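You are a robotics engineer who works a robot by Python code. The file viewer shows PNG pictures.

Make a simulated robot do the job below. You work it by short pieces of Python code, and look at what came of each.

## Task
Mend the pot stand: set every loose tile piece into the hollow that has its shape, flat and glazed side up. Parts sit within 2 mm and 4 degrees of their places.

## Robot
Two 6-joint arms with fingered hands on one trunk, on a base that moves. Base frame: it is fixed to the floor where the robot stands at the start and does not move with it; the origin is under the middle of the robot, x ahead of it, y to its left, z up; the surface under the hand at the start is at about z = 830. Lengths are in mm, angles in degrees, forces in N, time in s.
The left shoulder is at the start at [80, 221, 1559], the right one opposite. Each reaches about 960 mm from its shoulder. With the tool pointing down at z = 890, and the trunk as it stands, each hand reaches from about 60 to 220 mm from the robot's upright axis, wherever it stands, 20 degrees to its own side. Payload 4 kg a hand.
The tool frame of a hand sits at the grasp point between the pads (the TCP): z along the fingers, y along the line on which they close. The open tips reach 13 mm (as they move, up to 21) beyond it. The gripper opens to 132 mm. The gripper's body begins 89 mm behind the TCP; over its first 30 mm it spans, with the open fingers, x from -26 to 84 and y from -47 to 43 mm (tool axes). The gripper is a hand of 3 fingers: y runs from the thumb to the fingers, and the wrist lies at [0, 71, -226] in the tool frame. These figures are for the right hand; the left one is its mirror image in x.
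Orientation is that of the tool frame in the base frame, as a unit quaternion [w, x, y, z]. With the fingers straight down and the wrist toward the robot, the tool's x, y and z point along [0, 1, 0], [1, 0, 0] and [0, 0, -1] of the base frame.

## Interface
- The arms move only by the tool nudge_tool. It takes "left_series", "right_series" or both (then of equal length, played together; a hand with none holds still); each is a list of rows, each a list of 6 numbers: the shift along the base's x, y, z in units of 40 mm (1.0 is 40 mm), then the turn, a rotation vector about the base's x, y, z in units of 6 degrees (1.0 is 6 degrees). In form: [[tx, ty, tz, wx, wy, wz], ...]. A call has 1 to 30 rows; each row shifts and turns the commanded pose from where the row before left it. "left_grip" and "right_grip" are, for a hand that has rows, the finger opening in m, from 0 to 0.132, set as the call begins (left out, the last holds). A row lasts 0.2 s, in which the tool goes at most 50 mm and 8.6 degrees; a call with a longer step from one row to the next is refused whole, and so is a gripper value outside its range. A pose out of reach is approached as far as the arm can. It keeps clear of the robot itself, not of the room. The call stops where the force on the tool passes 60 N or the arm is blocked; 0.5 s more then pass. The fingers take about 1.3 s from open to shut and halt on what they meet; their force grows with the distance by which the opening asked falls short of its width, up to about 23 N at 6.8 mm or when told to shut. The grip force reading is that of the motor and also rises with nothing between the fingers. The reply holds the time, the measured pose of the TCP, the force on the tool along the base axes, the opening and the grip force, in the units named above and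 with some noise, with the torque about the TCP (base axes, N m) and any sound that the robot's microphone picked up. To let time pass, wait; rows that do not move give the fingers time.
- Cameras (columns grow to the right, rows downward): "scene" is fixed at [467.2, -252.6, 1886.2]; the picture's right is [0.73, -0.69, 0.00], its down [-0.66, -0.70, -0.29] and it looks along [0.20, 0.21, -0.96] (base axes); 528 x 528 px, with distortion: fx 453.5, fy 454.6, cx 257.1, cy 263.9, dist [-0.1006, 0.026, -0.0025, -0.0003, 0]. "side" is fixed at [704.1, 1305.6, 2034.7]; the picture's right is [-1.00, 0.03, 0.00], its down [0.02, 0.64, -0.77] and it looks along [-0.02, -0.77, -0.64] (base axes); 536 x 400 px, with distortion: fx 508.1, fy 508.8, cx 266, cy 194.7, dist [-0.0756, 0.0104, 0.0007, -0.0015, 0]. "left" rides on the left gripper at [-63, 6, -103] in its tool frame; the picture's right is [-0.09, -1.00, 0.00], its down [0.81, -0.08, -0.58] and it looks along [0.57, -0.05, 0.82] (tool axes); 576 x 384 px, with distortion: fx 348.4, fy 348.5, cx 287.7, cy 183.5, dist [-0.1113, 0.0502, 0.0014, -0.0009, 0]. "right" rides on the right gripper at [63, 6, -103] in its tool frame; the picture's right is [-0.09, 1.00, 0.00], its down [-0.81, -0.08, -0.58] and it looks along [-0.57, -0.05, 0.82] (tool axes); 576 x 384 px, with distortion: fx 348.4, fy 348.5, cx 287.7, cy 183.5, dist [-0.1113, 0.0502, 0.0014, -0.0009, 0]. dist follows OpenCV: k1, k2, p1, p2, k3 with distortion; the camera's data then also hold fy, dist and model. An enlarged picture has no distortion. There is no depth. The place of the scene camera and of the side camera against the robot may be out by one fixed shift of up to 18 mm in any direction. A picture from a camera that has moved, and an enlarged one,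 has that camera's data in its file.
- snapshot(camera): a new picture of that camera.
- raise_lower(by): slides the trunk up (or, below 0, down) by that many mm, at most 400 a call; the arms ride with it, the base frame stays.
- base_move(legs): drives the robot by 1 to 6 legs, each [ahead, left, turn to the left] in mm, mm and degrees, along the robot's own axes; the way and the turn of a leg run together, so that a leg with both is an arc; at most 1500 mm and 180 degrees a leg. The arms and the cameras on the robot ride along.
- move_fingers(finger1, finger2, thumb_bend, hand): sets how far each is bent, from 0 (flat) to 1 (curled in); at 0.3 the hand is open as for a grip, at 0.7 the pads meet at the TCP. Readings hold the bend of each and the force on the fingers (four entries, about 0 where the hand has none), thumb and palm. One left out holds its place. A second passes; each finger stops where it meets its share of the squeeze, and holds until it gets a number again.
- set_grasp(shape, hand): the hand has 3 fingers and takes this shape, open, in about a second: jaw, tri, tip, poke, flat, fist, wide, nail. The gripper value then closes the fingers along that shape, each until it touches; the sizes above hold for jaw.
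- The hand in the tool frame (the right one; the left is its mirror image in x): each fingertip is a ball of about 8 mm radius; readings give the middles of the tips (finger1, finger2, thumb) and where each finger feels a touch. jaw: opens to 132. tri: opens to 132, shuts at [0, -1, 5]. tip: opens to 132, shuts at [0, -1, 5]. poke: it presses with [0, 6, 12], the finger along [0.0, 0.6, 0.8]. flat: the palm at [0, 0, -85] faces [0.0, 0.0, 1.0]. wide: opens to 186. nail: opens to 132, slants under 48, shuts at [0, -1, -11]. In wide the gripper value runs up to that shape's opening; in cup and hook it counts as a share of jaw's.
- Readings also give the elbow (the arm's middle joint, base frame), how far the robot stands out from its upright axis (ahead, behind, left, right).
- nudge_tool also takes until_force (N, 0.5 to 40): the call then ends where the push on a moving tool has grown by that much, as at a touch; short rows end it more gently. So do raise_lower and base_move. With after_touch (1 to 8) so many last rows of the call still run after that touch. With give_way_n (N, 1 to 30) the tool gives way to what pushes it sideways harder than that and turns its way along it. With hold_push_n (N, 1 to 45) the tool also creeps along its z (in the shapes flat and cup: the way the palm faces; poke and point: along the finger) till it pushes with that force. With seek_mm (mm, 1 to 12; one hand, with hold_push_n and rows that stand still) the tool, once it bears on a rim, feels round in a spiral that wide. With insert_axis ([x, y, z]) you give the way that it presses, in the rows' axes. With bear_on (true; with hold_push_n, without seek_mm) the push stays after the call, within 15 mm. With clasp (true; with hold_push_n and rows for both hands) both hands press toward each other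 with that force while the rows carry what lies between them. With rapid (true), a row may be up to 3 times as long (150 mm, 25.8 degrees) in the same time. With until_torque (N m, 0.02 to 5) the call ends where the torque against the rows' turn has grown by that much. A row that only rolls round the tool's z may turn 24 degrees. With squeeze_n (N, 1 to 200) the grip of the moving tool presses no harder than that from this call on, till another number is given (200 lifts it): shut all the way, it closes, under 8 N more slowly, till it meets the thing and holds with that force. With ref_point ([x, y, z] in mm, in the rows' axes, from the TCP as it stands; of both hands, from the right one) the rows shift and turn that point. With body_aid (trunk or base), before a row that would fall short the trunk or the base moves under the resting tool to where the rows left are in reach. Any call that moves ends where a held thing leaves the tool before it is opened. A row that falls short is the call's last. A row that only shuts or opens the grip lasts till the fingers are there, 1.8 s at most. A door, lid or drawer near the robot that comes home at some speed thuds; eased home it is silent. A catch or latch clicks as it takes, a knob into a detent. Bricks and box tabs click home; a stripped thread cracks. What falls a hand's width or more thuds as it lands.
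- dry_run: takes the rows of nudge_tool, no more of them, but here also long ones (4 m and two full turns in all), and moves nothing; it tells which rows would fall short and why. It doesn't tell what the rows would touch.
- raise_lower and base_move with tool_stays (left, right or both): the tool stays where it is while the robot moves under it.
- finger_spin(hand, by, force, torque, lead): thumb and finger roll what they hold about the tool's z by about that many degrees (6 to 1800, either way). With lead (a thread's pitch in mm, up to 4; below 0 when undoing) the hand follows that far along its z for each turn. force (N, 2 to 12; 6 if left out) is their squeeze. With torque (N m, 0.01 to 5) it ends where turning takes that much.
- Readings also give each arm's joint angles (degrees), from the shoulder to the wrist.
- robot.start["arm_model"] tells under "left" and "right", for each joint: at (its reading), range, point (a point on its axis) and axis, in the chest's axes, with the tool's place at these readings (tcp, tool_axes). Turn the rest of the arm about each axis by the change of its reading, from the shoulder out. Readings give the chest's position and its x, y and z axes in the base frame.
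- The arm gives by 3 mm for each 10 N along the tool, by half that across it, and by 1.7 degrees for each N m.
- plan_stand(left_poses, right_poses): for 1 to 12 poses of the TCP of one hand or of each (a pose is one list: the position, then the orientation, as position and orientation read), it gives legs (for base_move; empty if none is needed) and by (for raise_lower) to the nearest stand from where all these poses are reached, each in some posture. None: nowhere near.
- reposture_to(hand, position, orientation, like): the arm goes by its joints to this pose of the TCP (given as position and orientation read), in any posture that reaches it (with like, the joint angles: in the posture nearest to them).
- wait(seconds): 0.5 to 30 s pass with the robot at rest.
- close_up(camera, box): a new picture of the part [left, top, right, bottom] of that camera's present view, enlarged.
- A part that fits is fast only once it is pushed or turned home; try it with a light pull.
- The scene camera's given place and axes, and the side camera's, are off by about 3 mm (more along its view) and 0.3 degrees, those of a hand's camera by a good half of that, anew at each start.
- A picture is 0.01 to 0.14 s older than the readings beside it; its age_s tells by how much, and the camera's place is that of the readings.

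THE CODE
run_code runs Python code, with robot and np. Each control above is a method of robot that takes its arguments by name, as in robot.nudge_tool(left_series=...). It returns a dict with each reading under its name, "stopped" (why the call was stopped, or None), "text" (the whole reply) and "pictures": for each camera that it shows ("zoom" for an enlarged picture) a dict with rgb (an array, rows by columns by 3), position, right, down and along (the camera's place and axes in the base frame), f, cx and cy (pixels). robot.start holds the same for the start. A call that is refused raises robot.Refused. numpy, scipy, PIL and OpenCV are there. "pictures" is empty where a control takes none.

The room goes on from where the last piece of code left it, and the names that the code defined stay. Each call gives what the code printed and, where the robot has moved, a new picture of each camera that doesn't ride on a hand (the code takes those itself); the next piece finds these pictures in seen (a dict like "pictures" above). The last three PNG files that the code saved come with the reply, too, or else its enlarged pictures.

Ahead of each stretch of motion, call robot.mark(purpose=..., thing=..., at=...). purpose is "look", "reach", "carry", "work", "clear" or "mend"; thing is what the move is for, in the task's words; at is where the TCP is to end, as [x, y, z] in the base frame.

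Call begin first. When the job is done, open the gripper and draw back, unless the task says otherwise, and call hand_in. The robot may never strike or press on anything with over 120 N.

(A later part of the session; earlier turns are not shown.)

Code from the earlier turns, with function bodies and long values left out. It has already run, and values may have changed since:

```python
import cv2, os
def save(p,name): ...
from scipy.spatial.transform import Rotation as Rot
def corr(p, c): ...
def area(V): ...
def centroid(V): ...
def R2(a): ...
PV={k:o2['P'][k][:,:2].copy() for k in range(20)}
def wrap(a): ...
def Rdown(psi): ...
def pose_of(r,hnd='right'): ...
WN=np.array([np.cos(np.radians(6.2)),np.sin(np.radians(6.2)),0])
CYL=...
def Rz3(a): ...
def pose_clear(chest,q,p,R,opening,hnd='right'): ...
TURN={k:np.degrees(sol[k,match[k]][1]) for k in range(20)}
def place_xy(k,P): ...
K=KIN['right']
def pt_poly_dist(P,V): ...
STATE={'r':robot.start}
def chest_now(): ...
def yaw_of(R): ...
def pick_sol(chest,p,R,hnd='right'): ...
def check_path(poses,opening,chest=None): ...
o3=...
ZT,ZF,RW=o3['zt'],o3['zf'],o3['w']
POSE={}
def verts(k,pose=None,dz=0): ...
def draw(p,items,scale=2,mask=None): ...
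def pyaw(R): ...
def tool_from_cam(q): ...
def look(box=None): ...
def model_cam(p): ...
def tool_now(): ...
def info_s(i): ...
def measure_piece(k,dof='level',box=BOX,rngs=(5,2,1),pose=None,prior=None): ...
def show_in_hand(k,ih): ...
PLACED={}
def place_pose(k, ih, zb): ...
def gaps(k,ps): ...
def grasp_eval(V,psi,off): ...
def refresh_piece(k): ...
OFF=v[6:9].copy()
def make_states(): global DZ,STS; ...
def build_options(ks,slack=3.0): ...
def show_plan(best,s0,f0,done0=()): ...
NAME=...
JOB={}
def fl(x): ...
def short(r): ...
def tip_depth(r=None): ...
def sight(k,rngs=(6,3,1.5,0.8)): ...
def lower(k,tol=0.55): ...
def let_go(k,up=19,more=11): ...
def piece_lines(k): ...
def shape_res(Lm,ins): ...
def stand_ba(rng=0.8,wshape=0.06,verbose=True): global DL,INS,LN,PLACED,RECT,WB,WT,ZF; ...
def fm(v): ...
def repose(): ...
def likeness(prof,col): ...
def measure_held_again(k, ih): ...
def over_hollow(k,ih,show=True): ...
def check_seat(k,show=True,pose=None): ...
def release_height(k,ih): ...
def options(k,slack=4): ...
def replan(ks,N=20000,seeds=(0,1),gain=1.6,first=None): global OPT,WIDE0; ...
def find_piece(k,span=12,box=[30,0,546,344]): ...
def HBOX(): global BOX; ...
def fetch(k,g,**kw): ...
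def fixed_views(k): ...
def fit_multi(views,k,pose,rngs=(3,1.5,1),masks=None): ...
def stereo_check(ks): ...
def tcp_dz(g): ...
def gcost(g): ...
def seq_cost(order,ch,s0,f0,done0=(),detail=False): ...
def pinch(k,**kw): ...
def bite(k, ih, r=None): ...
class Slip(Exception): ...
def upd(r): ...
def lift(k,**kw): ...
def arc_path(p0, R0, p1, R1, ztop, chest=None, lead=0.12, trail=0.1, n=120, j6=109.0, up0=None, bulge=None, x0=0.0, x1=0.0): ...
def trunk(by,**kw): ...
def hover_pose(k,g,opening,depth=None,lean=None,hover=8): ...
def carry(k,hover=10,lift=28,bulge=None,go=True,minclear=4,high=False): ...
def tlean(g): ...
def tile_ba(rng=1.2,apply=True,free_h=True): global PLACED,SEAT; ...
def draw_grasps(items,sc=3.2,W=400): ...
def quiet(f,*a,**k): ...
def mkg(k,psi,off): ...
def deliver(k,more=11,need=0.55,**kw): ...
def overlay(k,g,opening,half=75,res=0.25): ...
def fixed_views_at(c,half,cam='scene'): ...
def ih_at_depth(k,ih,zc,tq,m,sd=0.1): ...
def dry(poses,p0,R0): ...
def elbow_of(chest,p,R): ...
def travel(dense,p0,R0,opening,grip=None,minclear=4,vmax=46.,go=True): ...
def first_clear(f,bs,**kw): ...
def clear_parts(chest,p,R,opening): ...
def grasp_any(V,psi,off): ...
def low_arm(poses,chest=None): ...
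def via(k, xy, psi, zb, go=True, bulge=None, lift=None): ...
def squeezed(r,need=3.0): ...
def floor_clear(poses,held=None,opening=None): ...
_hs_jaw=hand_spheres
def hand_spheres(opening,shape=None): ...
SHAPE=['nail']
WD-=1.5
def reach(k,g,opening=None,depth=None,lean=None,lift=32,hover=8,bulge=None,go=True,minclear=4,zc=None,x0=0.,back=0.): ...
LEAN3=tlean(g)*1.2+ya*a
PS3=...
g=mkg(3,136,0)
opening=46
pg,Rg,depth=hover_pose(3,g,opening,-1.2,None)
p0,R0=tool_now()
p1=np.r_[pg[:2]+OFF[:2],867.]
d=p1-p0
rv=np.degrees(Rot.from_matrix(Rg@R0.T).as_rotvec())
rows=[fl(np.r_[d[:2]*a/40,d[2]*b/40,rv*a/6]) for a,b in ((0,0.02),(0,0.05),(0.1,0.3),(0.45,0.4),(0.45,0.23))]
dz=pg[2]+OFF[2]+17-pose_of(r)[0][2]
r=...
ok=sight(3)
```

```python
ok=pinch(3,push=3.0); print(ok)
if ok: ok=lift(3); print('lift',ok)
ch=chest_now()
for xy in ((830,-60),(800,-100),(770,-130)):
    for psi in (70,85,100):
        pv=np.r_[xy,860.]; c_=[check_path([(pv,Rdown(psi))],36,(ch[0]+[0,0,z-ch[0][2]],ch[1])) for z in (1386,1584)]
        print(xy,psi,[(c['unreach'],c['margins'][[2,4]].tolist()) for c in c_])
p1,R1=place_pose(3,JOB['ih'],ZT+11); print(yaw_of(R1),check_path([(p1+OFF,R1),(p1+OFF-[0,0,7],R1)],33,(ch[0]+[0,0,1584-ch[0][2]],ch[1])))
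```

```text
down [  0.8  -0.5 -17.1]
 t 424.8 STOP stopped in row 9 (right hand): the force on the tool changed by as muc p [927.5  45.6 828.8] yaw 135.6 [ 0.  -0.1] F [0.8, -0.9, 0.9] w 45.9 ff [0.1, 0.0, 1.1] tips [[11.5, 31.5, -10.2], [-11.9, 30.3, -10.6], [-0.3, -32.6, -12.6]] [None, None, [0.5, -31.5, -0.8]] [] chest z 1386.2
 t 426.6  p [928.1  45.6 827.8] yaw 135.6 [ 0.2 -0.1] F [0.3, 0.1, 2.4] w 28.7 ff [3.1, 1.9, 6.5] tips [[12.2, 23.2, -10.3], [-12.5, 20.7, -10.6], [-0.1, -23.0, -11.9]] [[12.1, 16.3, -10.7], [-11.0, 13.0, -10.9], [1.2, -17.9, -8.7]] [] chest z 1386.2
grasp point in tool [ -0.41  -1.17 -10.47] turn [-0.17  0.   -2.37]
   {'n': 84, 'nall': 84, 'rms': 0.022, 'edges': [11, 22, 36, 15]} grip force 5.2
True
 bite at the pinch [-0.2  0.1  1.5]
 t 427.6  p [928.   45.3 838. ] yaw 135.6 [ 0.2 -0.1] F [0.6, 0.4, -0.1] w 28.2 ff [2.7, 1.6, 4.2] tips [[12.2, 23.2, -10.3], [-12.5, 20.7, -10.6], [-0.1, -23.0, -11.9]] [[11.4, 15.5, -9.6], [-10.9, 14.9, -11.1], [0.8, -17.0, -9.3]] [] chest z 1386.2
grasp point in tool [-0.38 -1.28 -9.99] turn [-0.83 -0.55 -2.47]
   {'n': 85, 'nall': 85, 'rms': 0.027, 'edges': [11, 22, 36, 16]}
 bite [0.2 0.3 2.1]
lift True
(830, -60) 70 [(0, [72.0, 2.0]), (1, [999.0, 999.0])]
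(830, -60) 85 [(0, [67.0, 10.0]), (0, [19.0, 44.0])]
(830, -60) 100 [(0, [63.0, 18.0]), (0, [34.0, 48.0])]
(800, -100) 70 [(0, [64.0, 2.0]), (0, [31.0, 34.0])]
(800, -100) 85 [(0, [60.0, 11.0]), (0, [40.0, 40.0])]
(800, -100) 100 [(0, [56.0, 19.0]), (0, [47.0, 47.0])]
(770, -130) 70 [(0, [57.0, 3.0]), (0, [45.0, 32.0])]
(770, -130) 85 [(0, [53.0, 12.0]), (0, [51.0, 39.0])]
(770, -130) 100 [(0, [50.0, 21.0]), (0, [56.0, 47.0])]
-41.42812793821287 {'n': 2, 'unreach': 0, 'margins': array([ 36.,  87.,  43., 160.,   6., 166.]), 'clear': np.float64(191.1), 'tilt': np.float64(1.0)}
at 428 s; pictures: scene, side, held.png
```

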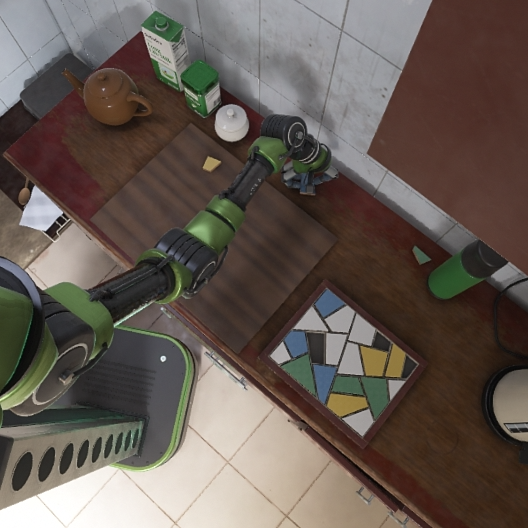

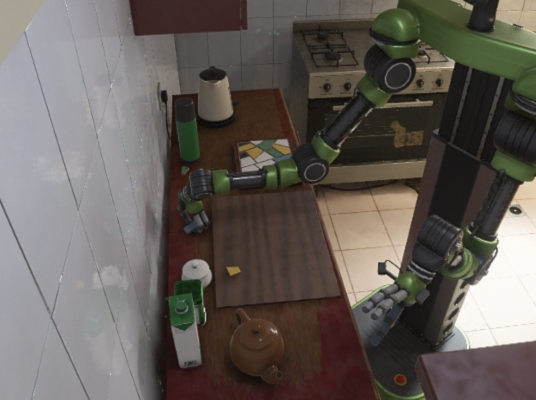

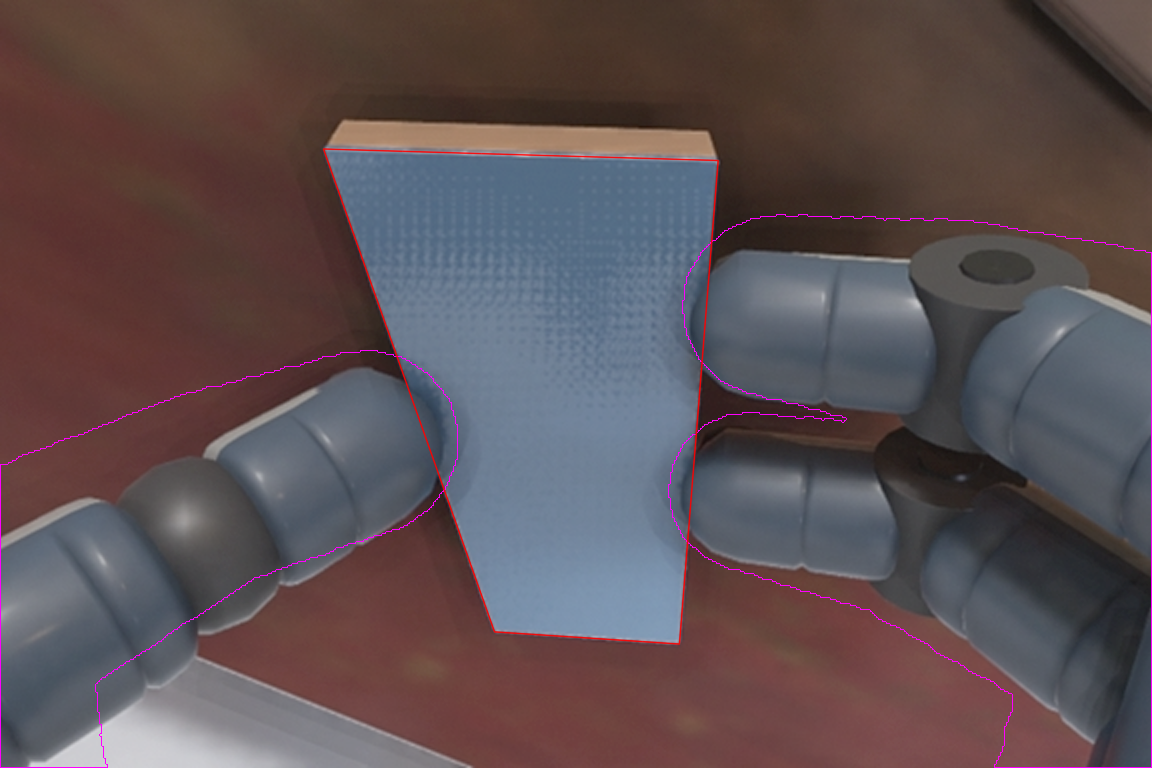

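```python
try:
    via(3,(800,-90),80,837.3+19)
    r=trunk(1584-STATE['r']['chest position'][2],tool_stays='right')
    tq,m,ih,info=measure_held_again(3,JOB['ih']); JOB['ih']=ih; show_in_hand(3,ih); print(bite(3,ih),info_s(info))
    deliver(3,more=8,lift=19,hover=10)
except AssertionError as e: print('ASSERT',e)
```

```text
path {'n': 9, 'unreach': 0, 'margins': array([ 73.,  84.,  62., 123.,   8.,  53.]), 'clear': np.float64(40.2), 'tilt': np.float64(0.0)} heights [5, 8, 8, 8, 8, 8, 8, 8, 8]
 t 429.9  p [802.4 -89.7 856.2] yaw 80.0 [ 0.1 -0.4] F [-1.0, 0.1, 0.0] w 28.2 ff [2.8, 1.6, 4.2] tips [[12.2, 23.2, -10.3], [-12.5, 20.7, -10.6], [-0.1, -23.0, -11.9]] [[11.8, 16.0, -9.3], [-11.2, 14.2, -10.8], [0.9, -17.5, -10.5]] [] chest z 1386.2
 t 433.6  p [803.2 -89.6 854.5] yaw 80.1 [ 0.1 -0.2] F [0.2, -0.1, -0.8] w 28.3 ff [2.7, 1.5, 4.1] tips [[12.2, 23.2, -10.3], [-12.5, 20.7, -10.6], [-0.1, -23.0, -11.9]] [[12.1, 15.8, -10.6], [-10.6, 14.1, -9.2], [1.5, -17.2, -10.2]] [] chest z 1584.8
grasp point in tool [-0.47 -1.31 -9.79] turn [-0.98 -0.48 -2.5 ]
[0.3 0.5 2.4] {'n': 85, 'nall': 85, 'rms': 0.025, 'edges': [11, 22, 36, 16]}
 path {'n': 18, 'unreach': 0, 'margins': array([ 36.,  83.,  40., 124.,   5., 107.]), 'clear': np.float64(128.9), 'tilt': np.float64(3.0)} heights [18, 21, 21, 21, 15, 15, 14, 14, 14, 14, 14, 14, 14, 14, 14, 13, 11, 5]
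 t 437.7  p [ 651.9 -258.9  861.8] yaw -41.9 [1.  0.5] F [-0.1, 0.0, 0.0] w 28.0 ff [2.3, 2.0, 3.9] tips [[11.8, 22.4, -10.6], [-12.5, 20.7, -10.6], [-0.1, -23.0, -11.9]] [[11.5, 16.0, -9.1], [-10.8, 14.0, -10.7], [1.0, -17.6, -9.8]] [] chest z 1585.8
   in hand [-0.5 -1.4 -9.2] 73 73 0.05 | stand 238 106 267 0.176 [-1.32  1.84  0.21] | over hollow [ 1.42  0.56 10.71] [-1.4  1.3 -0.4] gaps [2.7 2.2 0.4 0.8]
 release at 4.2 [3.3, 4.2, 3.3]
 t 438.7  p [ 648.7 -259.4  855.8] yaw -41.3 [ 1.9 -0.3] F [-0.7, 0.1, -0.2] w 28.0 ff [2.5, 1.9, 4.0] tips [[11.8, 22.4, -10.6], [-12.5, 20.7, -10.6], [-0.1, -23.0, -11.9]] [[11.8, 16.7, -8.9], [-10.2, 14.3, -10.2], [0.6, -16.8, -10.3]] [] chest z 1584.6
   in hand [-0.5 -1.4 -9.2] 74 74 0.048 | stand 246 101 263 0.149 [-0.9   2.12  0.85] | over hollow [-0.7   0.08  5.7 ] [-0.5  0.7  0.1] gaps [1.  0.9 2.2 2.1]
 t 439.4  p [ 649.3 -258.2  855.5] yaw -41.3 [ 1.9 -0.3] F [0.4, 0.9, -1.2] w 28.0 ff [2.3, 1.8, 3.9] tips [[11.8, 22.4, -10.6], [-12.5, 20.7, -10.6], [-0.1, -23.0, -11.9]] [[11.4, 16.1, -9.6], [-11.1, 14.0, -9.8], [1.0, -17.5, -10.1]] [] chest z 1584.6
   in hand [-0.5 -1.4 -9.3] 75 75 0.043 | stand 241 107 268 0.146 [-0.93  2.31  0.72] | over hollow [-0.26  0.13  4.59] [-0.6  0.7  0.1] gaps [1.4 1.3 1.9 1.9]
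least gap 1.25
 t 441.8  p [ 648.2 -258.6  874.1] yaw -41.2 [ 1.9 -0.3] F [-0.2, -0.1, -0.7] w 39.2 ff [0.0, 0.0, 0.0] tips [[12.1, 27.7, -11.0], [-11.5, 27.3, -10.7], [0.0, -29.0, -12.0]]  [] chest z 1584.6
  stand 327 183 335 0.194 | free fit corner heights [-0.5 -0.4 -0.4 -0.4] {'n': 93, 'nall': 93, 'rms': 0.038, 'edges': [11, 32, 18, 32]}
  flat fit [-0.36 -0.25] 0.17 gaps [1.19 1.4  2.04 1.6 ] 93 93 0.084 SEATED
at 442 s; pictures: scene, side, over.png, seat.png
```

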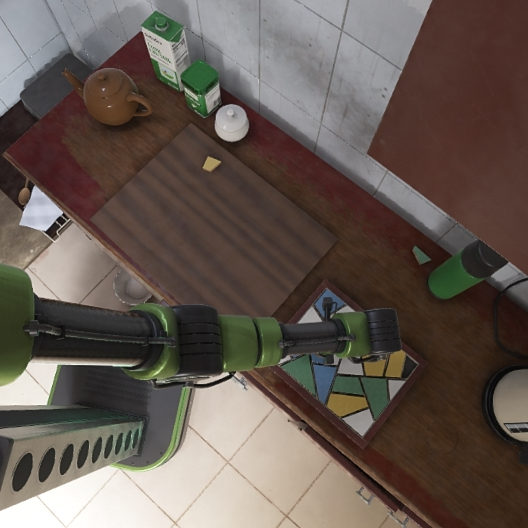

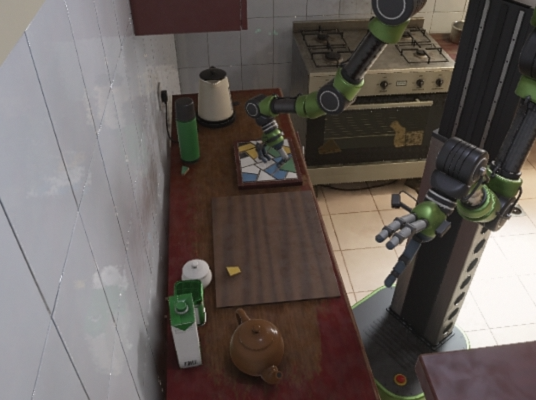

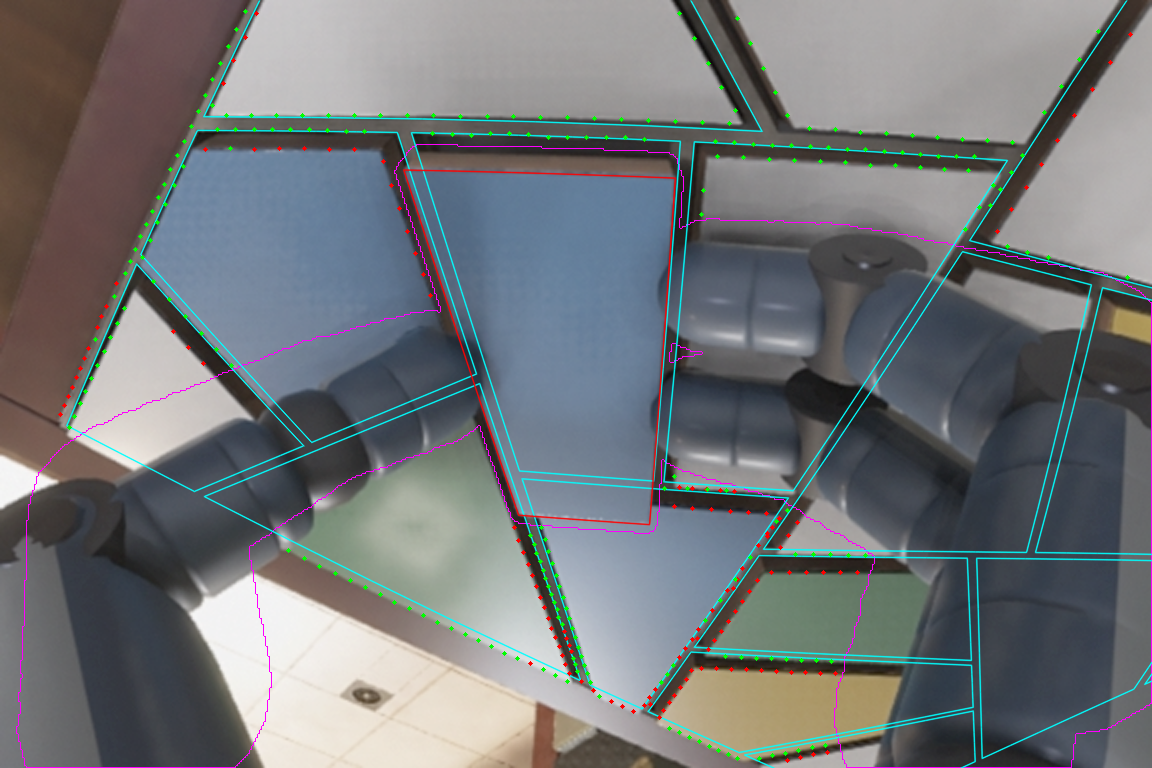

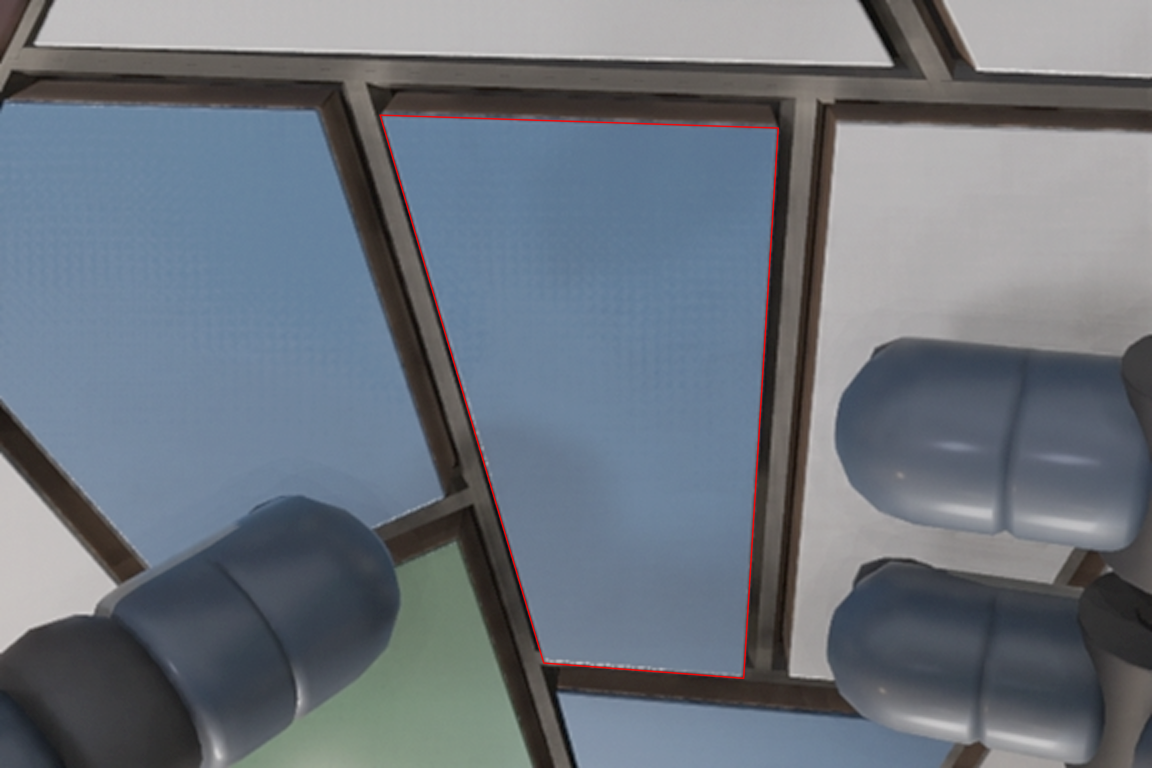

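```python
def push_sim(V,path,mu=0.5,c=16.,r=8.,step=0.25):
    c0=centroid(V); B=V-c0; x=c0.copy(); th=0.; sg=np.sign(area(B)); tr=[]
    P=np.vstack([np.linspace(a,b,max(int(np.linalg.norm(b-a)/step),2),endpoint=False) for a,b in zip(path[:-1],path[1:])])
    for i in range(len(P)-1):
        W=B@R2(th).T+x; E=np.roll(W,-1,0)-W; s=np.clip(((P[i+1]-W)*E).sum(1)/(E*E).sum(1),0,1); Q=W+s[:,None]*E; D=np.linalg.norm(Q-P[i+1],axis=1); j=D.argmin()
        if D[j]>=r: continue
        n=(Q[j]-P[i+1])/D[j]; t=np.array([-n[1],n[0]]); pen=r-D[j]; a=Q[j]-x; ap=np.array([-a[1],a[0]]); A=np.eye(2)+np.outer(ap,ap)/c**2
        u=n*pen+t*((P[i+1]-P[i])@t); f=np.linalg.solve(A,u); fn,ft=f@n,f@t
        if fn<=0 or abs(ft)>mu*fn: f=n+t*mu*np.sign(ft); f=f*pen/(n@A@f)
        x=x+f; th+=ap@f/c**2
    return B@R2(th).T+x,np.degrees(th),x,P[-1]
V6=PV[6]; e=(V6[0]-V6[1])/np.linalg.norm(V6[0]-V6[1]); nrm=np.array([e[1],-e[0]]); print(e,nrm,np.round(centroid(V6),1))
for s in (12,15,18):
    for ang in (150,165,180):
        for L in (25,35):
            st=V6[1]+e*s+nrm*8; d=np.array([np.cos(np.radians(ang)),np.sin(np.radians(ang))]); out=[]
            for mu,c,ds in ((0.5,16,0),(0.35,13,-2),(0.7,21,2),(0.35,13,2),(0.7,21,-2)):
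                W,th,x,pe=push_sim(V6,[st+e*ds-d*4,st+e*ds+d*L],mu,c); out.append('%4.0f (%.0f,%.0f)'%(th,x[0],x[1]))
            print(s,ang,L,' | '.join(out))
```

```text
[-0.03633396  0.9993397 ] [0.9993397  0.03633396] [ 989.3 -282.6]
12 150 25  -18 (971,-270) |  -29 (973,-271) |   -9 (969,-269) |  -15 (970,-272) |  -16 (972,-269)
12 150 35  -25 (963,-264) |  -38 (965,-265) |  -13 (962,-263) |  -16 (961,-267) |  -23 (965,-263)
12 165 25  -30 (972,-273) |  -43 (974,-274) |  -17 (968,-274) |  -33 (971,-273) |  -24 (971,-273)
12 165 35  -44 (965,-269) |  -61 (969,-270) |  -25 (960,-270) |  -47 (963,-269) |  -35 (964,-270)
12 180 25  -38 (973,-278) |  -49 (977,-278) |  -24 (969,-279) |  -44 (973,-277) |  -29 (972,-279)
12 180 35  -53 (967,-276) |  -64 (974,-276) |  -34 (960,-278) |  -59 (968,-274) |  -41 (964,-278)
15 150 25   -9 (969,-271) |  -18 (970,-272) |   -3 (968,-270) |   -3 (968,-274) |  -11 (970,-269)
15 150 35  -12 (961,-265) |  -22 (962,-266) |   -4 (960,-265) |    2 (959,-272) |  -16 (962,-263)
15 165 25  -23 (969,-273) |  -36 (971,-273) |  -11 (967,-274) |  -21 (968,-273) |  -19 (969,-273)
15 165 35  -34 (961,-269) |  -52 (964,-269) |  -16 (958,-271) |  -31 (959,-270) |  -28 (961,-270)
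15 180 25  -33 (970,-278) |  -46 (974,-277) |  -18 (967,-280) |  -36 (969,-278) |  -25 (969,-279)
15 180 35  -46 (962,-277) |  -61 (969,-275) |  -25 (958,-279) |  -49 (962,-275) |  -36 (961,-278)
18 150 25    0 (968,-272) |   -7 (968,-274) |    4 (968,-271) |   10 (968,-277) |   -5 (969,-269)
18 150 35    2 (959,-269) |   -4 (960,-270) |    6 (959,-266) |   19 (961,-277) |   -7 (960,-264)
18 165 25  -13 (967,-274) |  -25 (969,-273) |   -3 (966,-276) |   -7 (966,-275) |  -13 (967,-274)
18 165 35  -19 (958,-271) |  -37 (961,-269) |   -5 (956,-273) |  -11 (957,-272) |  -19 (958,-271)
18 180 25  -24 (967,-279) |  -39 (970,-277) |  -11 (965,-281) |  -22 (966,-279) |  -20 (967,-280)
18 180 35  -34 (958,-278) |  -53 (964,-274) |  -15 (956,-280) |  -33 (957,-277) |  -28 (959,-279)
at 442 s; pictures: none, as the robot has not moved
```

```python
p,R=pose_of(STATE['r']); S=hand_spheres(STATE['r']['right_gripper_width']); a=np.linspace(0,2*np.pi,20,endpoint=False)
def circles(v,P,rs,col=(255,0,0)): return [(c_+r_*(np.outer(np.cos(a),v['right'])+np.outer(np.sin(a),v['down'])),col) for c_,r_ in zip(P,rs)]
v=fixed_views_at(p+[0,0,60],120,'side'); im1=draw(v,circles(v,p-OFF+S[:,:3]@R.T,S[:,3]),2)
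ring=lambda z:np.c_[976+37*np.cos(a),-366+37*np.sin(a),np.full(20,z)]
ims=[im1]
for cam in ('side','scene'):
    v=fixed_views_at(np.array([976,-366,970.]),150,cam); ims.append(draw(v,[(ring(z),(255,0,0)) for z in (829,950,1040,1085)],2))
save(im1,'a.png'); save(np.hstack([cv2.resize(im,(int(760*im.shape[1]/im.shape[0]),760),interpolation=cv2.INTER_AREA) for im in ims[1:]]),'b.png')
DIR=np.array([np.cos(np.radians(167)),np.sin(np.radians(167))]); ST=V6[1]+e*12.5+nrm*8.3
def push_pose(psi,thumb_xy,ly=5.,lx=1.3):
    R0_=Rdown(psi); sgn=np.sign(-Rot.from_rotvec(np.radians(R0_[:,1])).apply([0,0,100.])@WN); Rg=Rot.from_rotvec(np.radians(R0_[:,1]*ly*sgn-R0_[:,0]*lx)).as_matrix()@R0_
    return np.r_[thumb_xy,829.1+10.9]-Rg@[0,-32.3,-11.7],Rg
ch=chest_now()
for psi in (126,130,134):
    pg,Rg=push_pose(psi,ST-DIR*4.5); T=np.array([[12,31.5,-10.8+9.9],[-12,31.5,-10.8+9.9],[0,-32.3,-11.7+10.8]])@Rg.T+pg
    print(psi,np.round(pg,1),'nail heights',np.round(T[:,2]-829.1,1),'fingers to piece',[round(pt_poly_dist(t,V6),1) for t in T])
    for zc in (1290,1320,1350):
        c2=(ch[0]+[0,0,zc-ch[0][2]],ch[1])
        print('  ',zc,clear_parts(c2,pg,Rg,47) if pick_sol(c2,pg,Rg)[0] is not None else None)
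```

```text
126 [ 993.7 -267.8  829.1] nail heights [0.5 2.6 0.1] fingers to piece [24.1, 22.6, 13.3]
   1290 (array([  53.,   48.,   46.,  -22.,  -61., -136.]), [(18, (0, -65, -45, 11), 8.5, 'wall'), (0, (0, -15, -110, 33), 11.0, 'other'), (4, (-38, 0, -112, 12), 11.4, 'wall'), (7, (0, -28, -135, 18), 16.2, 'other')])
   1320 (array([  53.,   49.,   39.,  -23.,  -56., -134.]), [(18, (0, -65, -45, 11), 8.5, 'wall'), (0, (0, -15, -110, 33), 11.0, 'other'), (4, (-38, 0, -112, 12), 11.4, 'wall'), (7, (0, -28, -135, 18), 16.2, 'other')])
   1350 (array([  53.,   52.,   29.,  -25.,  -49., -130.]), [(18, (0, -65, -45, 11), 8.5, 'wall'), (0, (0, -15, -110, 33), 11.0, 'other'), (4, (-38, 0, -112, 12), 11.4, 'wall'), (7, (0, -28, -135, 18), 16.2, 'other')])
130 [ 991.8 -269.2  829.1] nail heights [0.5 2.6 0.1] fingers to piece [25.6, 21.7, 13.2]
   1290 (array([  53.,   47.,   47.,  -19.,  -60., -142.]), [(18, (0, -65, -45, 11), 6.4, 'wall'), (0, (0, -15, -110, 33), 9.8, 'other'), (2, (72, 6, -110, 17), 13.9, 'other'), (4, (-38, 0, -112, 12), 14.2, 'wall')])
   1320 (array([  53.,   48.,   41.,  -20.,  -55., -139.]), [(18, (0, -65, -45, 11), 6.4, 'wall'), (0, (0, -15, -110, 33), 9.8, 'other'), (2, (72, 6, -110, 17), 13.9, 'other'), (4, (-38, 0, -112, 12), 14.2, 'wall')])
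   1350 (array([  53.,   50.,   32.,  -22.,  -48., -136.]), [(18, (0, -65, -45, 11), 6.4, 'wall'), (0, (0, -15, -110, 33), 9.8, 'other'), (2, (72, 6, -110, 17), 13.9, 'other'), (4, (-38, 0, -112, 12), 14.2, 'wall')])
134 [ 990.1 -270.6  829.1] nail heights [0.5 2.6 0.1] fingers to piece [26.9, 21.3, 13.2]
   1290 (array([  54.,   47.,   48.,  -16.,  -59., -147.]), [(18, (0, -65, -45, 11), 4.4, 'wall'), (0, (0, -15, -110, 33), 8.6, 'other'), (2, (72, 6, -110, 17), 8.6, 'other'), (17, (0, -48, -22, 10), 14.4, 'wall')])
   1320 (array([  54.,   47.,   42.,  -17.,  -54., -145.]), [(18, (0, -65, -45, 11), 4.4, 'wall'), (0, (0, -15, -110, 33), 8.6, 'other'), (2, (72, 6, -110, 17), 8.6, 'other'), (17, (0, -48, -22, 10), 14.4, 'wall')])
   1350 (array([  54.,   49.,   34.,  -18.,  -47., -142.]), [(18, (0, -65, -45, 11), 4.4, 'wall'), (0, (0, -15, -110, 33), 8.6, 'other'), (2, (72, 6, -110, 17), 8.6, 'other'), (17, (0, -48, -22, 10), 14.4, 'wall')])
at 442 s; pictures: a.png, b.png
```

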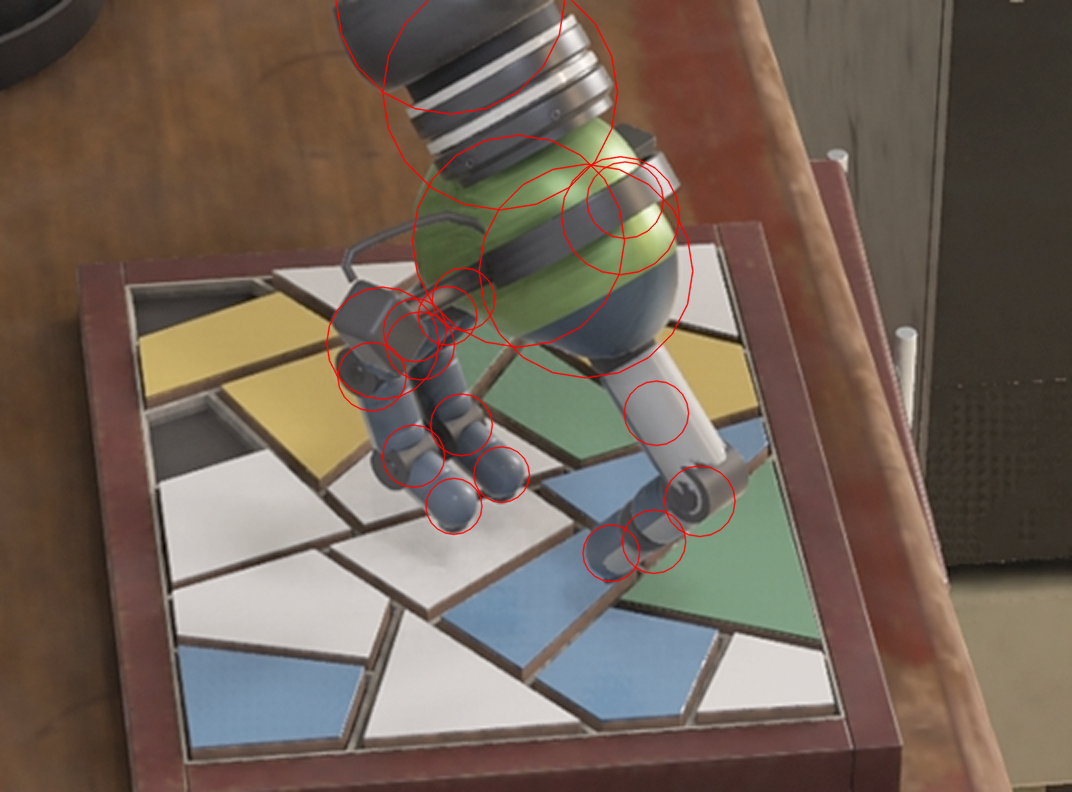

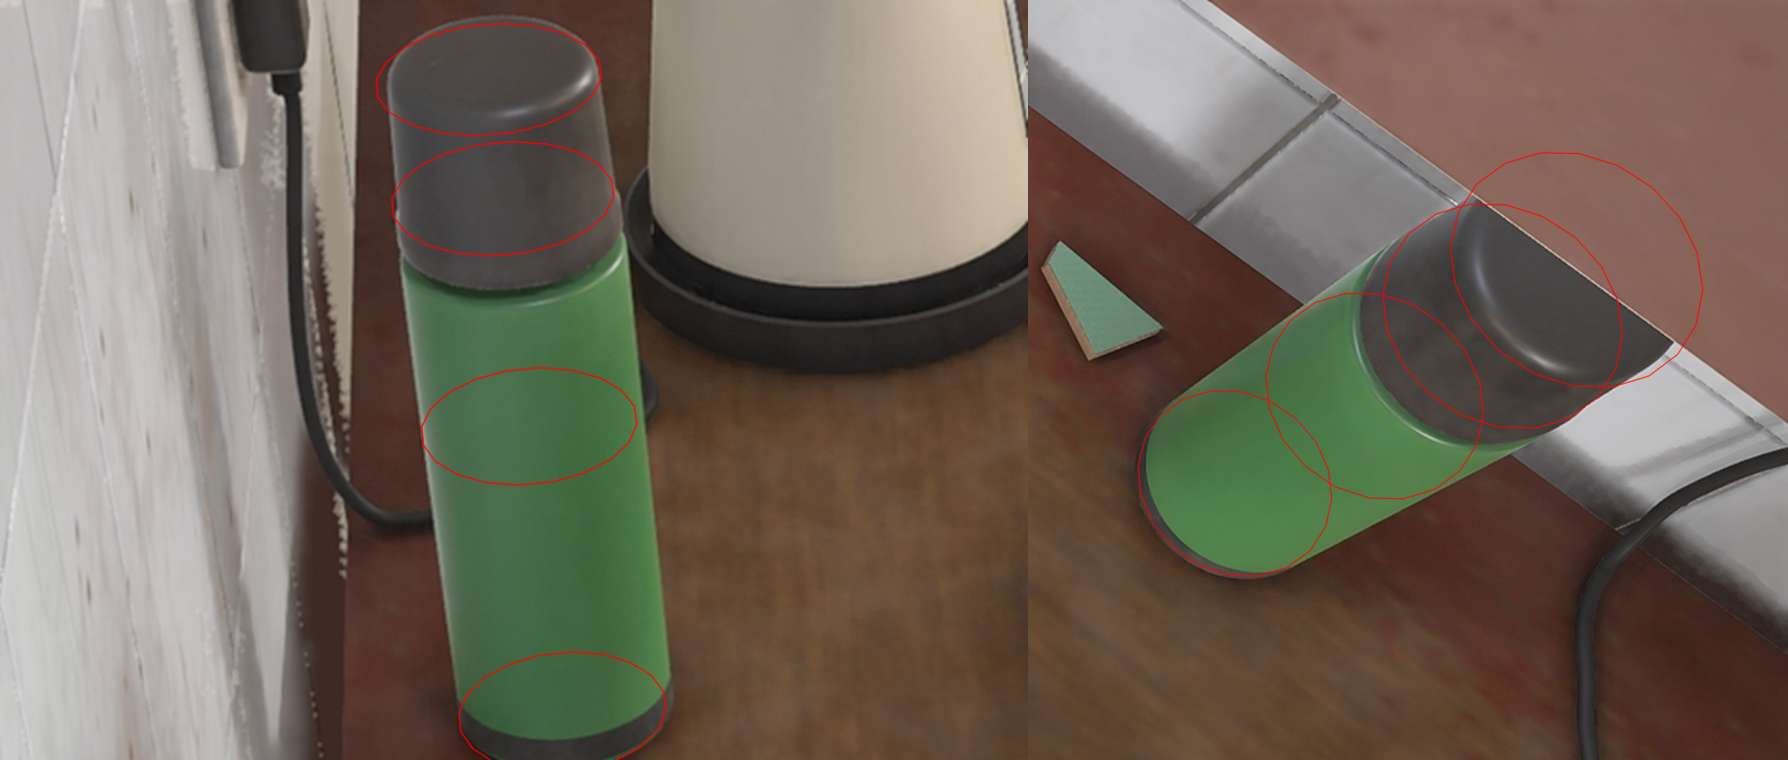

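```python
CYL[0]=((974.5,-366),38,1085)
def hand_spheres(opening,shape=None):
    S=_hs_jaw(opening); S[0,3]=35
    if (shape or SHAPE[0])=='nail' and opening<=48:
        t=opening/2+8; S=np.vstack([S[:8]]+[[(x,s*t,-10,9),(x,s*(t+17),-22,11),(x,s*(t*0.8+40),-47,14),(x,s*(t*0.4+33),-70,11)] for x,s in ((12,1),(-12,1),(0,-1))])
    return S
ims=[]
for cam in ('side','scene'):
    if cam=='side': v=fixed_views_at(np.array([830,-580,960.]),190,cam)
    else: v=corr(robot.close_up(camera='scene',box=[348,300,528,480])['pictures']['zoom'],o3['cam']['scene'])
    ims.append(draw(v,[(np.c_[855+r_*np.cos(a),-615+r_*np.sin(a),np.full(20,z)],(255,0,0)) for z,r_ in ((829,95),(860,85),(1040,65),(1095,30))],2))
save(np.hstack([cv2.resize(im,(int(760*im.shape[1]/im.shape[0]),760),interpolation=cv2.INTER_AREA) for im in ims]),'b.png')
gA=mkg(6,170,3); p1=np.r_[place_xy(6,gA['ctr']),ZT+3]; R1=Rdown(170+TURN[6]); print(np.round(p1),wrap(170+TURN[6]))
for zc in (1400,1430,1460,1490):
    c2=(ch[0]+[0,0,zc-ch[0][2]],ch[1]); q_,m_=pick_sol(c2,p1,R1); print(zc,None if q_ is None else (np.round(m_),clear_parts(c2,p1,R1,30),np.round(p1+R1@K['wt'])))
for t in place_xy(6,gA['tips']): print(np.round(t),[(j,round(pt_poly_dist(t,verts(j,PLACED[j])[:,:2]),1)) for j in PLACED if pt_poly_dist(t,verts(j,PLACED[j])[:,:2])<8])
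```

```text
Traceback (most recent call last):
  File "code150", line 13, in <module>
    gA=mkg(6,170,3); p1=np.r_[place_xy(6,gA['ctr']),ZT+3]; R1=Rdown(170+TURN[6]); print(np.round(p1),wrap(170+TURN[6]))
  File "code97", line 2, in mkg
    g=grasp_eval(PV[k],psi,off); print('grasp',psi,off,np.round(g['ang']),'w %.1f dy %.1f margin %.1f'%(g['width'],g['dy'],g['margin'])); return g
                                                                ~^^^^^^^
TypeError: 'NoneType' object is not subscriptable
at 442 s; pictures: b.png
```

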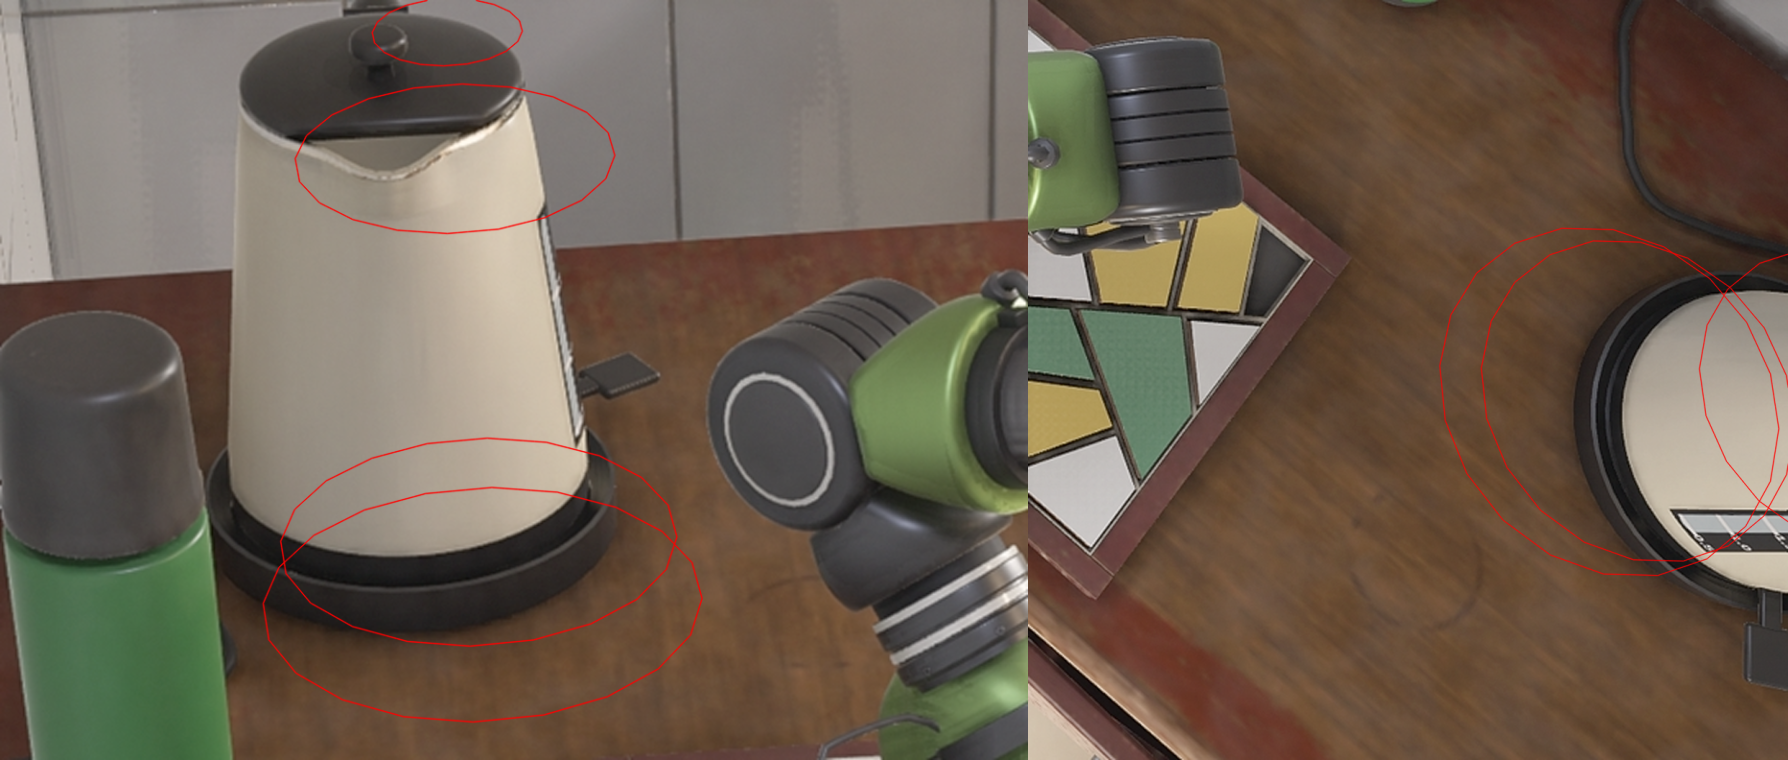

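```python
CYL[6]=((882,-678),95,1075)
for off in (-2,-4,-6): gA=mkg(6,170,off)
gA=mkg(6,170,-4); p1=np.r_[place_xy(6,gA['ctr']),ZT+3]; R1=Rdown(170+TURN[6]); print(np.round(p1),wrap(170+TURN[6]))
for zc in (1400,1430,1460,1490):
    c2=(ch[0]+[0,0,zc-ch[0][2]],ch[1]); q_,m_=pick_sol(c2,p1,R1); print(zc,None if q_ is None else (np.round(m_),clear_parts(c2,p1,R1,30)[1][0]))
for t in place_xy(6,gA['tips']): print(np.round(t),[(j,round(pt_poly_dist(t,verts(j,PLACED[j])[:,:2]),1)) for j in PLACED if pt_poly_dist(t,verts(j,PLACED[j])[:,:2])<8])
def push_pose(psi,thumb_xy,op,lx=0.8):
    R0_=Rdown(psi); Rg=Rot.from_rotvec(np.radians(-R0_[:,0]*lx)).as_matrix()@R0_
    return np.r_[thumb_xy,829.1+10.5]-Rg@[0,-(op/2+9),4],Rg
c2=(ch[0]+[0,0,1330-ch[0][2]],ch[1])
for op in (76,90):
    for psi in (124,130,136):
        out=[]
        for s in (-5,15,33):
            pg,Rg=push_pose(psi,ST+DIR*s,op); q_,cl=clear_parts(c2,pg,Rg,op); out.append((cl[0][1],cl[0][2],cl[0][3]))
        print(op,psi,q_,out)
for mu,c,ds in ((0.5,16,0),(0.35,13,-2),(0.7,21,2),(0.35,13,2),(0.7,21,-2)):
    W,th,x,pe=push_sim(V6,[ST+e*ds-DIR*4,ST+e*ds+DIR*33],mu,c); g_=grasp_eval(W,170+th,-4); pg=np.r_[g_['ctr'],828]; Rg=Rdown(170+th)
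    print(round(th),np.round(x),clear_parts(c2,pg,Rg,34) if pick_sol(c2,pg,Rg)[0] is not None else None)
```

```text
grasp 170 -2 [-12. -12. -12.] w 20.2 dy 5.2 margin 4.0
grasp 170 -4 [-12. -12. -12.] w 19.3 dy 5.2 margin 6.1
grasp 170 -6 [-12. -12. -12.] w 18.4 dy 5.2 margin 7.8
grasp 170 -4 [-12. -12. -12.] w 19.3 dy 5.2 margin 6.1
[ 760. -436.  853.] -72.57042554751848
1400 None
1430 None
1460 None
1490 None
[ 778. -452.] []
[ 753. -454.] []
[ 755. -419.] [(11, -3.1)]
76 124 [  51.   40.   57.  -27.  -68. -135.] [((-38, 0, -112, 12), 8.8, 'wall'), ((-38, 0, -112, 12), 27.7, 'wall'), ((0, -48, -40, 10), 30.1, 'other')]
76 130 [  51.   38.   60.  -23.  -66. -142.] [((-38, 0, -112, 12), 14.9, 'wall'), ((0, -15, -110, 35), 26.0, 'other'), ((0, -48, -40, 10), 30.3, 'other')]
76 136 [  52.   37.   62.  -19.  -65. -150.] [((0, -15, -110, 35), 17.7, 'wall'), ((0, -15, -110, 35), 23.8, 'other'), ((0, -15, -110, 35), 30.0, 'other')]
90 124 [  50.   39.   59.  -27.  -69. -135.] [((-38, 0, -112, 12), 12.1, 'wall'), ((0, -55, -12, 9), 29.6, 'other'), ((0, -55, -12, 9), 31.1, 'other')]
90 130 [  51.   37.   62.  -23.  -67. -142.] [((-38, 0, -112, 12), 18.8, 'wall'), ((0, -55, -12, 9), 29.8, 'other'), ((0, -55, -12, 9), 31.3, 'other')]
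90 136 [  52.   36.   64.  -19.  -65. -150.] [((0, -15, -110, 35), 22.2, 'wall'), ((0, -15, -110, 35), 29.0, 'other'), ((0, -55, -12, 9), 31.4, 'other')]
-41 [ 966. -271.] (array([  52.,   44.,   46.,  -26.,  -59., -138.]), [(18, (0, -60, -47, 14), 8.2, 'other'), (0, (0, -15, -110, 35), 13.2, 'other'), (19, (0, -43, -70, 11), 18.7, 'other'), (17, (0, -42, -22, 11), 19.3, 'other')])
-58 [ 970. -271.] (array([  51.,   50.,   35.,  -35.,  -63., -118.]), [(18, (0, -60, -47, 14), -5.9, 'other'), (19, (0, -43, -70, 11), 9.4, 'other'), (0, (0, -15, -110, 35), 9.4, 'other'), (17, (0, -42, -22, 11), 10.2, 'other')])
-23 [ 962. -272.] (array([  54.,   41.,   53.,  -12.,  -55., -162.]), [(2, (72, 6, -110, 17), 13.2, 'other'), (0, (0, -15, -110, 35), 16.2, 'other'), (18, (0, -60, -47, 14), 18.4, 'wall'), (3, (45, 3, -108, 9), 25.0, 'other')])
-44 [ 964. -271.] (array([  52.,   45.,   46.,  -27.,  -60., -134.]), [(18, (0, -60, -47, 14), 4.6, 'other'), (0, (0, -15, -110, 35), 12.6, 'other'), (19, (0, -43, -70, 11), 16.5, 'other'), (17, (0, -42, -22, 11), 17.1, 'other')])
-32 [ 965. -272.] (array([  53.,   43.,   49.,  -19.,  -56., -150.]), [(0, (0, -15, -110, 35), 14.5, 'other'), (18, (0, -60, -47, 14), 16.7, 'other'), (2, (72, 6, -110, 17), 21.3, 'other'), (7, (0, -28, -135, 18), 24.0, 'other')])
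at 442 s; pictures: none, as the robot has not moved
```

```python
ch=chest_now(); print('shoulder',np.round(ch[0]+ch[1]@K['S']))
for nm,g_ in (('A',gA),('B',mkg(6,-10,4))):
    p1=np.r_[place_xy(6,g_['ctr']),ZT+3]+OFF; R1=Rdown(g_['psi']+TURN[6])
    for dy in (0,-40,-80,-120):
        ok=[]
        for zc in range(1260,1590,10):
            c2=(ch[0]+[-dy*0.108,dy,zc-ch[0][2]],ch[1]); a_=pick_sol(c2,p1,R1); b_=pick_sol(c2,p1+[0,0,8],R1)
            if a_[0] is not None and b_[0] is not None and a_[1][2]>10 and b_[1][4]>1: ok.append((zc,int(a_[1][2]),int(b_[1][4])))
        print(nm,dy,ok[:1],ok[-1:],len(ok))
g_=gA; p1=np.r_[place_xy(6,g_['ctr']),ZT+3]+OFF; R1=Rdown(g_['psi']+TURN[6])
for zc in range(1320,1410,10):
    q_,m_=pick_sol((ch[0]+[0,0,zc-ch[0][2]],ch[1]),p1,R1); print(zc,None if q_ is None else np.round(q_))
```

```text
shoulder [ 319.  -35. 1585.]
grasp -10 4 [12. 12. 12.] w 19.3 dy -5.1 margin 12.5
A 0 [] [] 0
A -40 [(1420, 25, 1)] [(1430, 17, 5)] 2
A -80 [(1450, 35, 1)] [(1480, 16, 10)] 4
A -120 [(1470, 43, 1)] [(1520, 15, 14)] 6
B 0 [(1260, 58, 30)] [(1550, 25, 77)] 30
B -40 [(1260, 52, 27)] [(1580, 24, 78)] 33
B -80 [(1260, 46, 23)] [(1580, 39, 72)] 33
B -120 [(1260, 41, 20)] [(1580, 48, 67)] 33
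1320 [  81.   51.   39.   21. -125.   34.]
1330 [  81.   52.   36.   20. -123.   33.]
1340 [  81.   52.   33.   20. -121.   32.]
1350 [  81.   53.   30.   19. -118.   31.]
1360 [  81.   55.   25.   19. -115.   30.]
1370 [  81.   58.   17.   18. -111.   28.]
1380 None
1390 None
1400 None
at 442 s; pictures: none, as the robot has not moved
```

```python
c2=(ch[0]+[0,0,1362-ch[0][2]],ch[1]); res=[]
for s in (7,9,11,13):
    for ang in (140,146,152,158):
        for L in (40,50,60):
            st=V6[1]+e*s+nrm*8.3; d=np.array([np.cos(np.radians(ang)),np.sin(np.radians(ang))]); sc=[]; out=[]
            for mu,c,ds in ((0.5,16,0),(0.4,13,-2),(0.7,21,2),(0.4,13,2),(0.7,21,-2)):
                W,th,x,pe=push_sim(V6,[st+e*ds-d*4,st+e*ds+d*L],mu,c,step=0.5); g_=grasp_eval(W,170+th,-5); pg=np.r_[g_['ctr'],828]; Rg=Rdown(170+th); q_,m_=pick_sol(c2,pg,Rg)
                sc.append(-50 if q_ is None else min(pose_clear(c2,q_,pg,Rg,34),m_[5],m_[2]-15,m_[4]*3)); out.append('%3.0f (%.0f,%.0f)'%(th,x[0],x[1]))
            res.append((round(min(sc),1),s,ang,L,' | '.join(out)))
for r_ in sorted(res,reverse=True)[:12]: print(r_)
```

```text
(np.float64(6.9), 7, 140, 60, '-36 (950,-247) | -60 (954,-247) | -22 (948,-245) | -19 (946,-250) | -38 (953,-245)')
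(np.float64(6.0), 9, 146, 60, '-48 (949,-249) | -74 (953,-249) | -30 (946,-247) | -36 (945,-250) | -46 (952,-248)')
(np.float64(5.9), 13, 152, 60, '-42 (944,-251) | -67 (948,-251) | -22 (940,-252) | -24 (940,-254) | -42 (946,-251)')
(np.float64(5.8), 7, 140, 50, '-30 (957,-254) | -50 (960,-254) | -18 (955,-252) | -19 (954,-256) | -31 (959,-252)')
(np.float64(5.5), 9, 146, 40, '-31 (963,-261) | -48 (966,-262) | -18 (961,-259) | -26 (961,-262) | -28 (964,-260)')
(np.float64(4.6), 9, 146, 50, '-39 (956,-255) | -60 (959,-255) | -24 (953,-253) | -31 (953,-256) | -36 (958,-254)')
(np.float64(4.2), 11, 152, 40, '-35 (961,-262) | -53 (964,-263) | -20 (959,-261) | -31 (959,-263) | -31 (962,-261)')
(np.float64(3.8), 7, 146, 40, '-38 (965,-261) | -56 (968,-262) | -23 (962,-259) | -38 (963,-262) | -32 (966,-260)')
(np.float64(3.7), 13, 152, 50, '-34 (951,-257) | -55 (955,-257) | -17 (949,-257) | -20 (948,-259) | -34 (953,-256)')
(np.float64(0.6), 7, 140, 40, '-25 (964,-261) | -41 (967,-261) | -15 (962,-259) | -20 (962,-263) | -24 (965,-259)')
(np.float64(-0.7), 13, 158, 40, '-37 (960,-264) | -57 (963,-265) | -19 (956,-265) | -34 (957,-265) | -32 (960,-264)')
(np.float64(-1.0), 11, 152, 50, '-45 (954,-257) | -68 (958,-257) | -26 (951,-256) | -39 (951,-257) | -40 (956,-256)')
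at 442 s; pictures: none, as the robot has not moved
```

```python
DIR=np.array([np.cos(np.radians(145)),np.sin(np.radians(145))]); ST=V6[1]+e*9+nrm*8.3; OP=86
pg,Rg=push_pose(130,ST-DIR*6,OP); JOB.update(k=6,opening=OP,lean=None); dz=STATE['r']['chest position'][2]-1362
p0,R0=tool_now(); p1=pg+OFF+[0,0,23]+np.r_[-4,3,0]; ch=chest_now(); c2=(ch[0]-[0,0,dz],ch[1])
print('ride',[check_path([(p1+[0,0,z],Rg)],OP,(ch[0]-[0,0,dz-z],ch[1]))['clear'] for z in (0,60,120,180,dz)],'down',clear_parts(c2,pg,Rg,OP))
def go6(bulge,go):
    p0b=p0+[0,0,14]; zt=p0b[2]+12
    return travel([(p0,R0)]+arc_path(p0b,R0,p1+[0,0,dz],Rg,zt,bulge=bulge,x1=p1[2]+dz-zt),p0,R0,OP,grip=OP,go=go,minclear=12)
try:
    b=first_clear(go6,[(0,0),(0,20),(-10,40),(-20,60)]); print(b)
    robot.mark(purpose='reach',thing=NAME[6],at=fl(pg+OFF)); go6(b,True); trunk(-dz)
    print(sight(6)); save(cv2.resize(look()['rgb'],None,fx=2,fy=2,interpolation=cv2.INTER_CUBIC),'h.png')
except AssertionError as e_: print('ASSERT',e_)
```

```text
ride [np.float64(20.6), np.float64(20.6), np.float64(20.6), np.float64(20.6), np.float64(20.6)] down (array([  51.,   48.,   37.,  -26.,  -54., -136.]), [(4, (-38, 0, -112, 12), 18.2, 'wall'), (0, (0, -15, -110, 35), 18.4, 'wall'), (17, (0, -53, -12, 9), 23.5, 'wall'), (18, (0, -51, -40, 10), 23.9, 'wall')])
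(0, 0) no: path not good
(0, 20) no: path not good
(-10, 40) no: path not good
(-20, 60) no: path not good
ASSERT no clear path
at 442 s; pictures: none, as the robot has not moved
```

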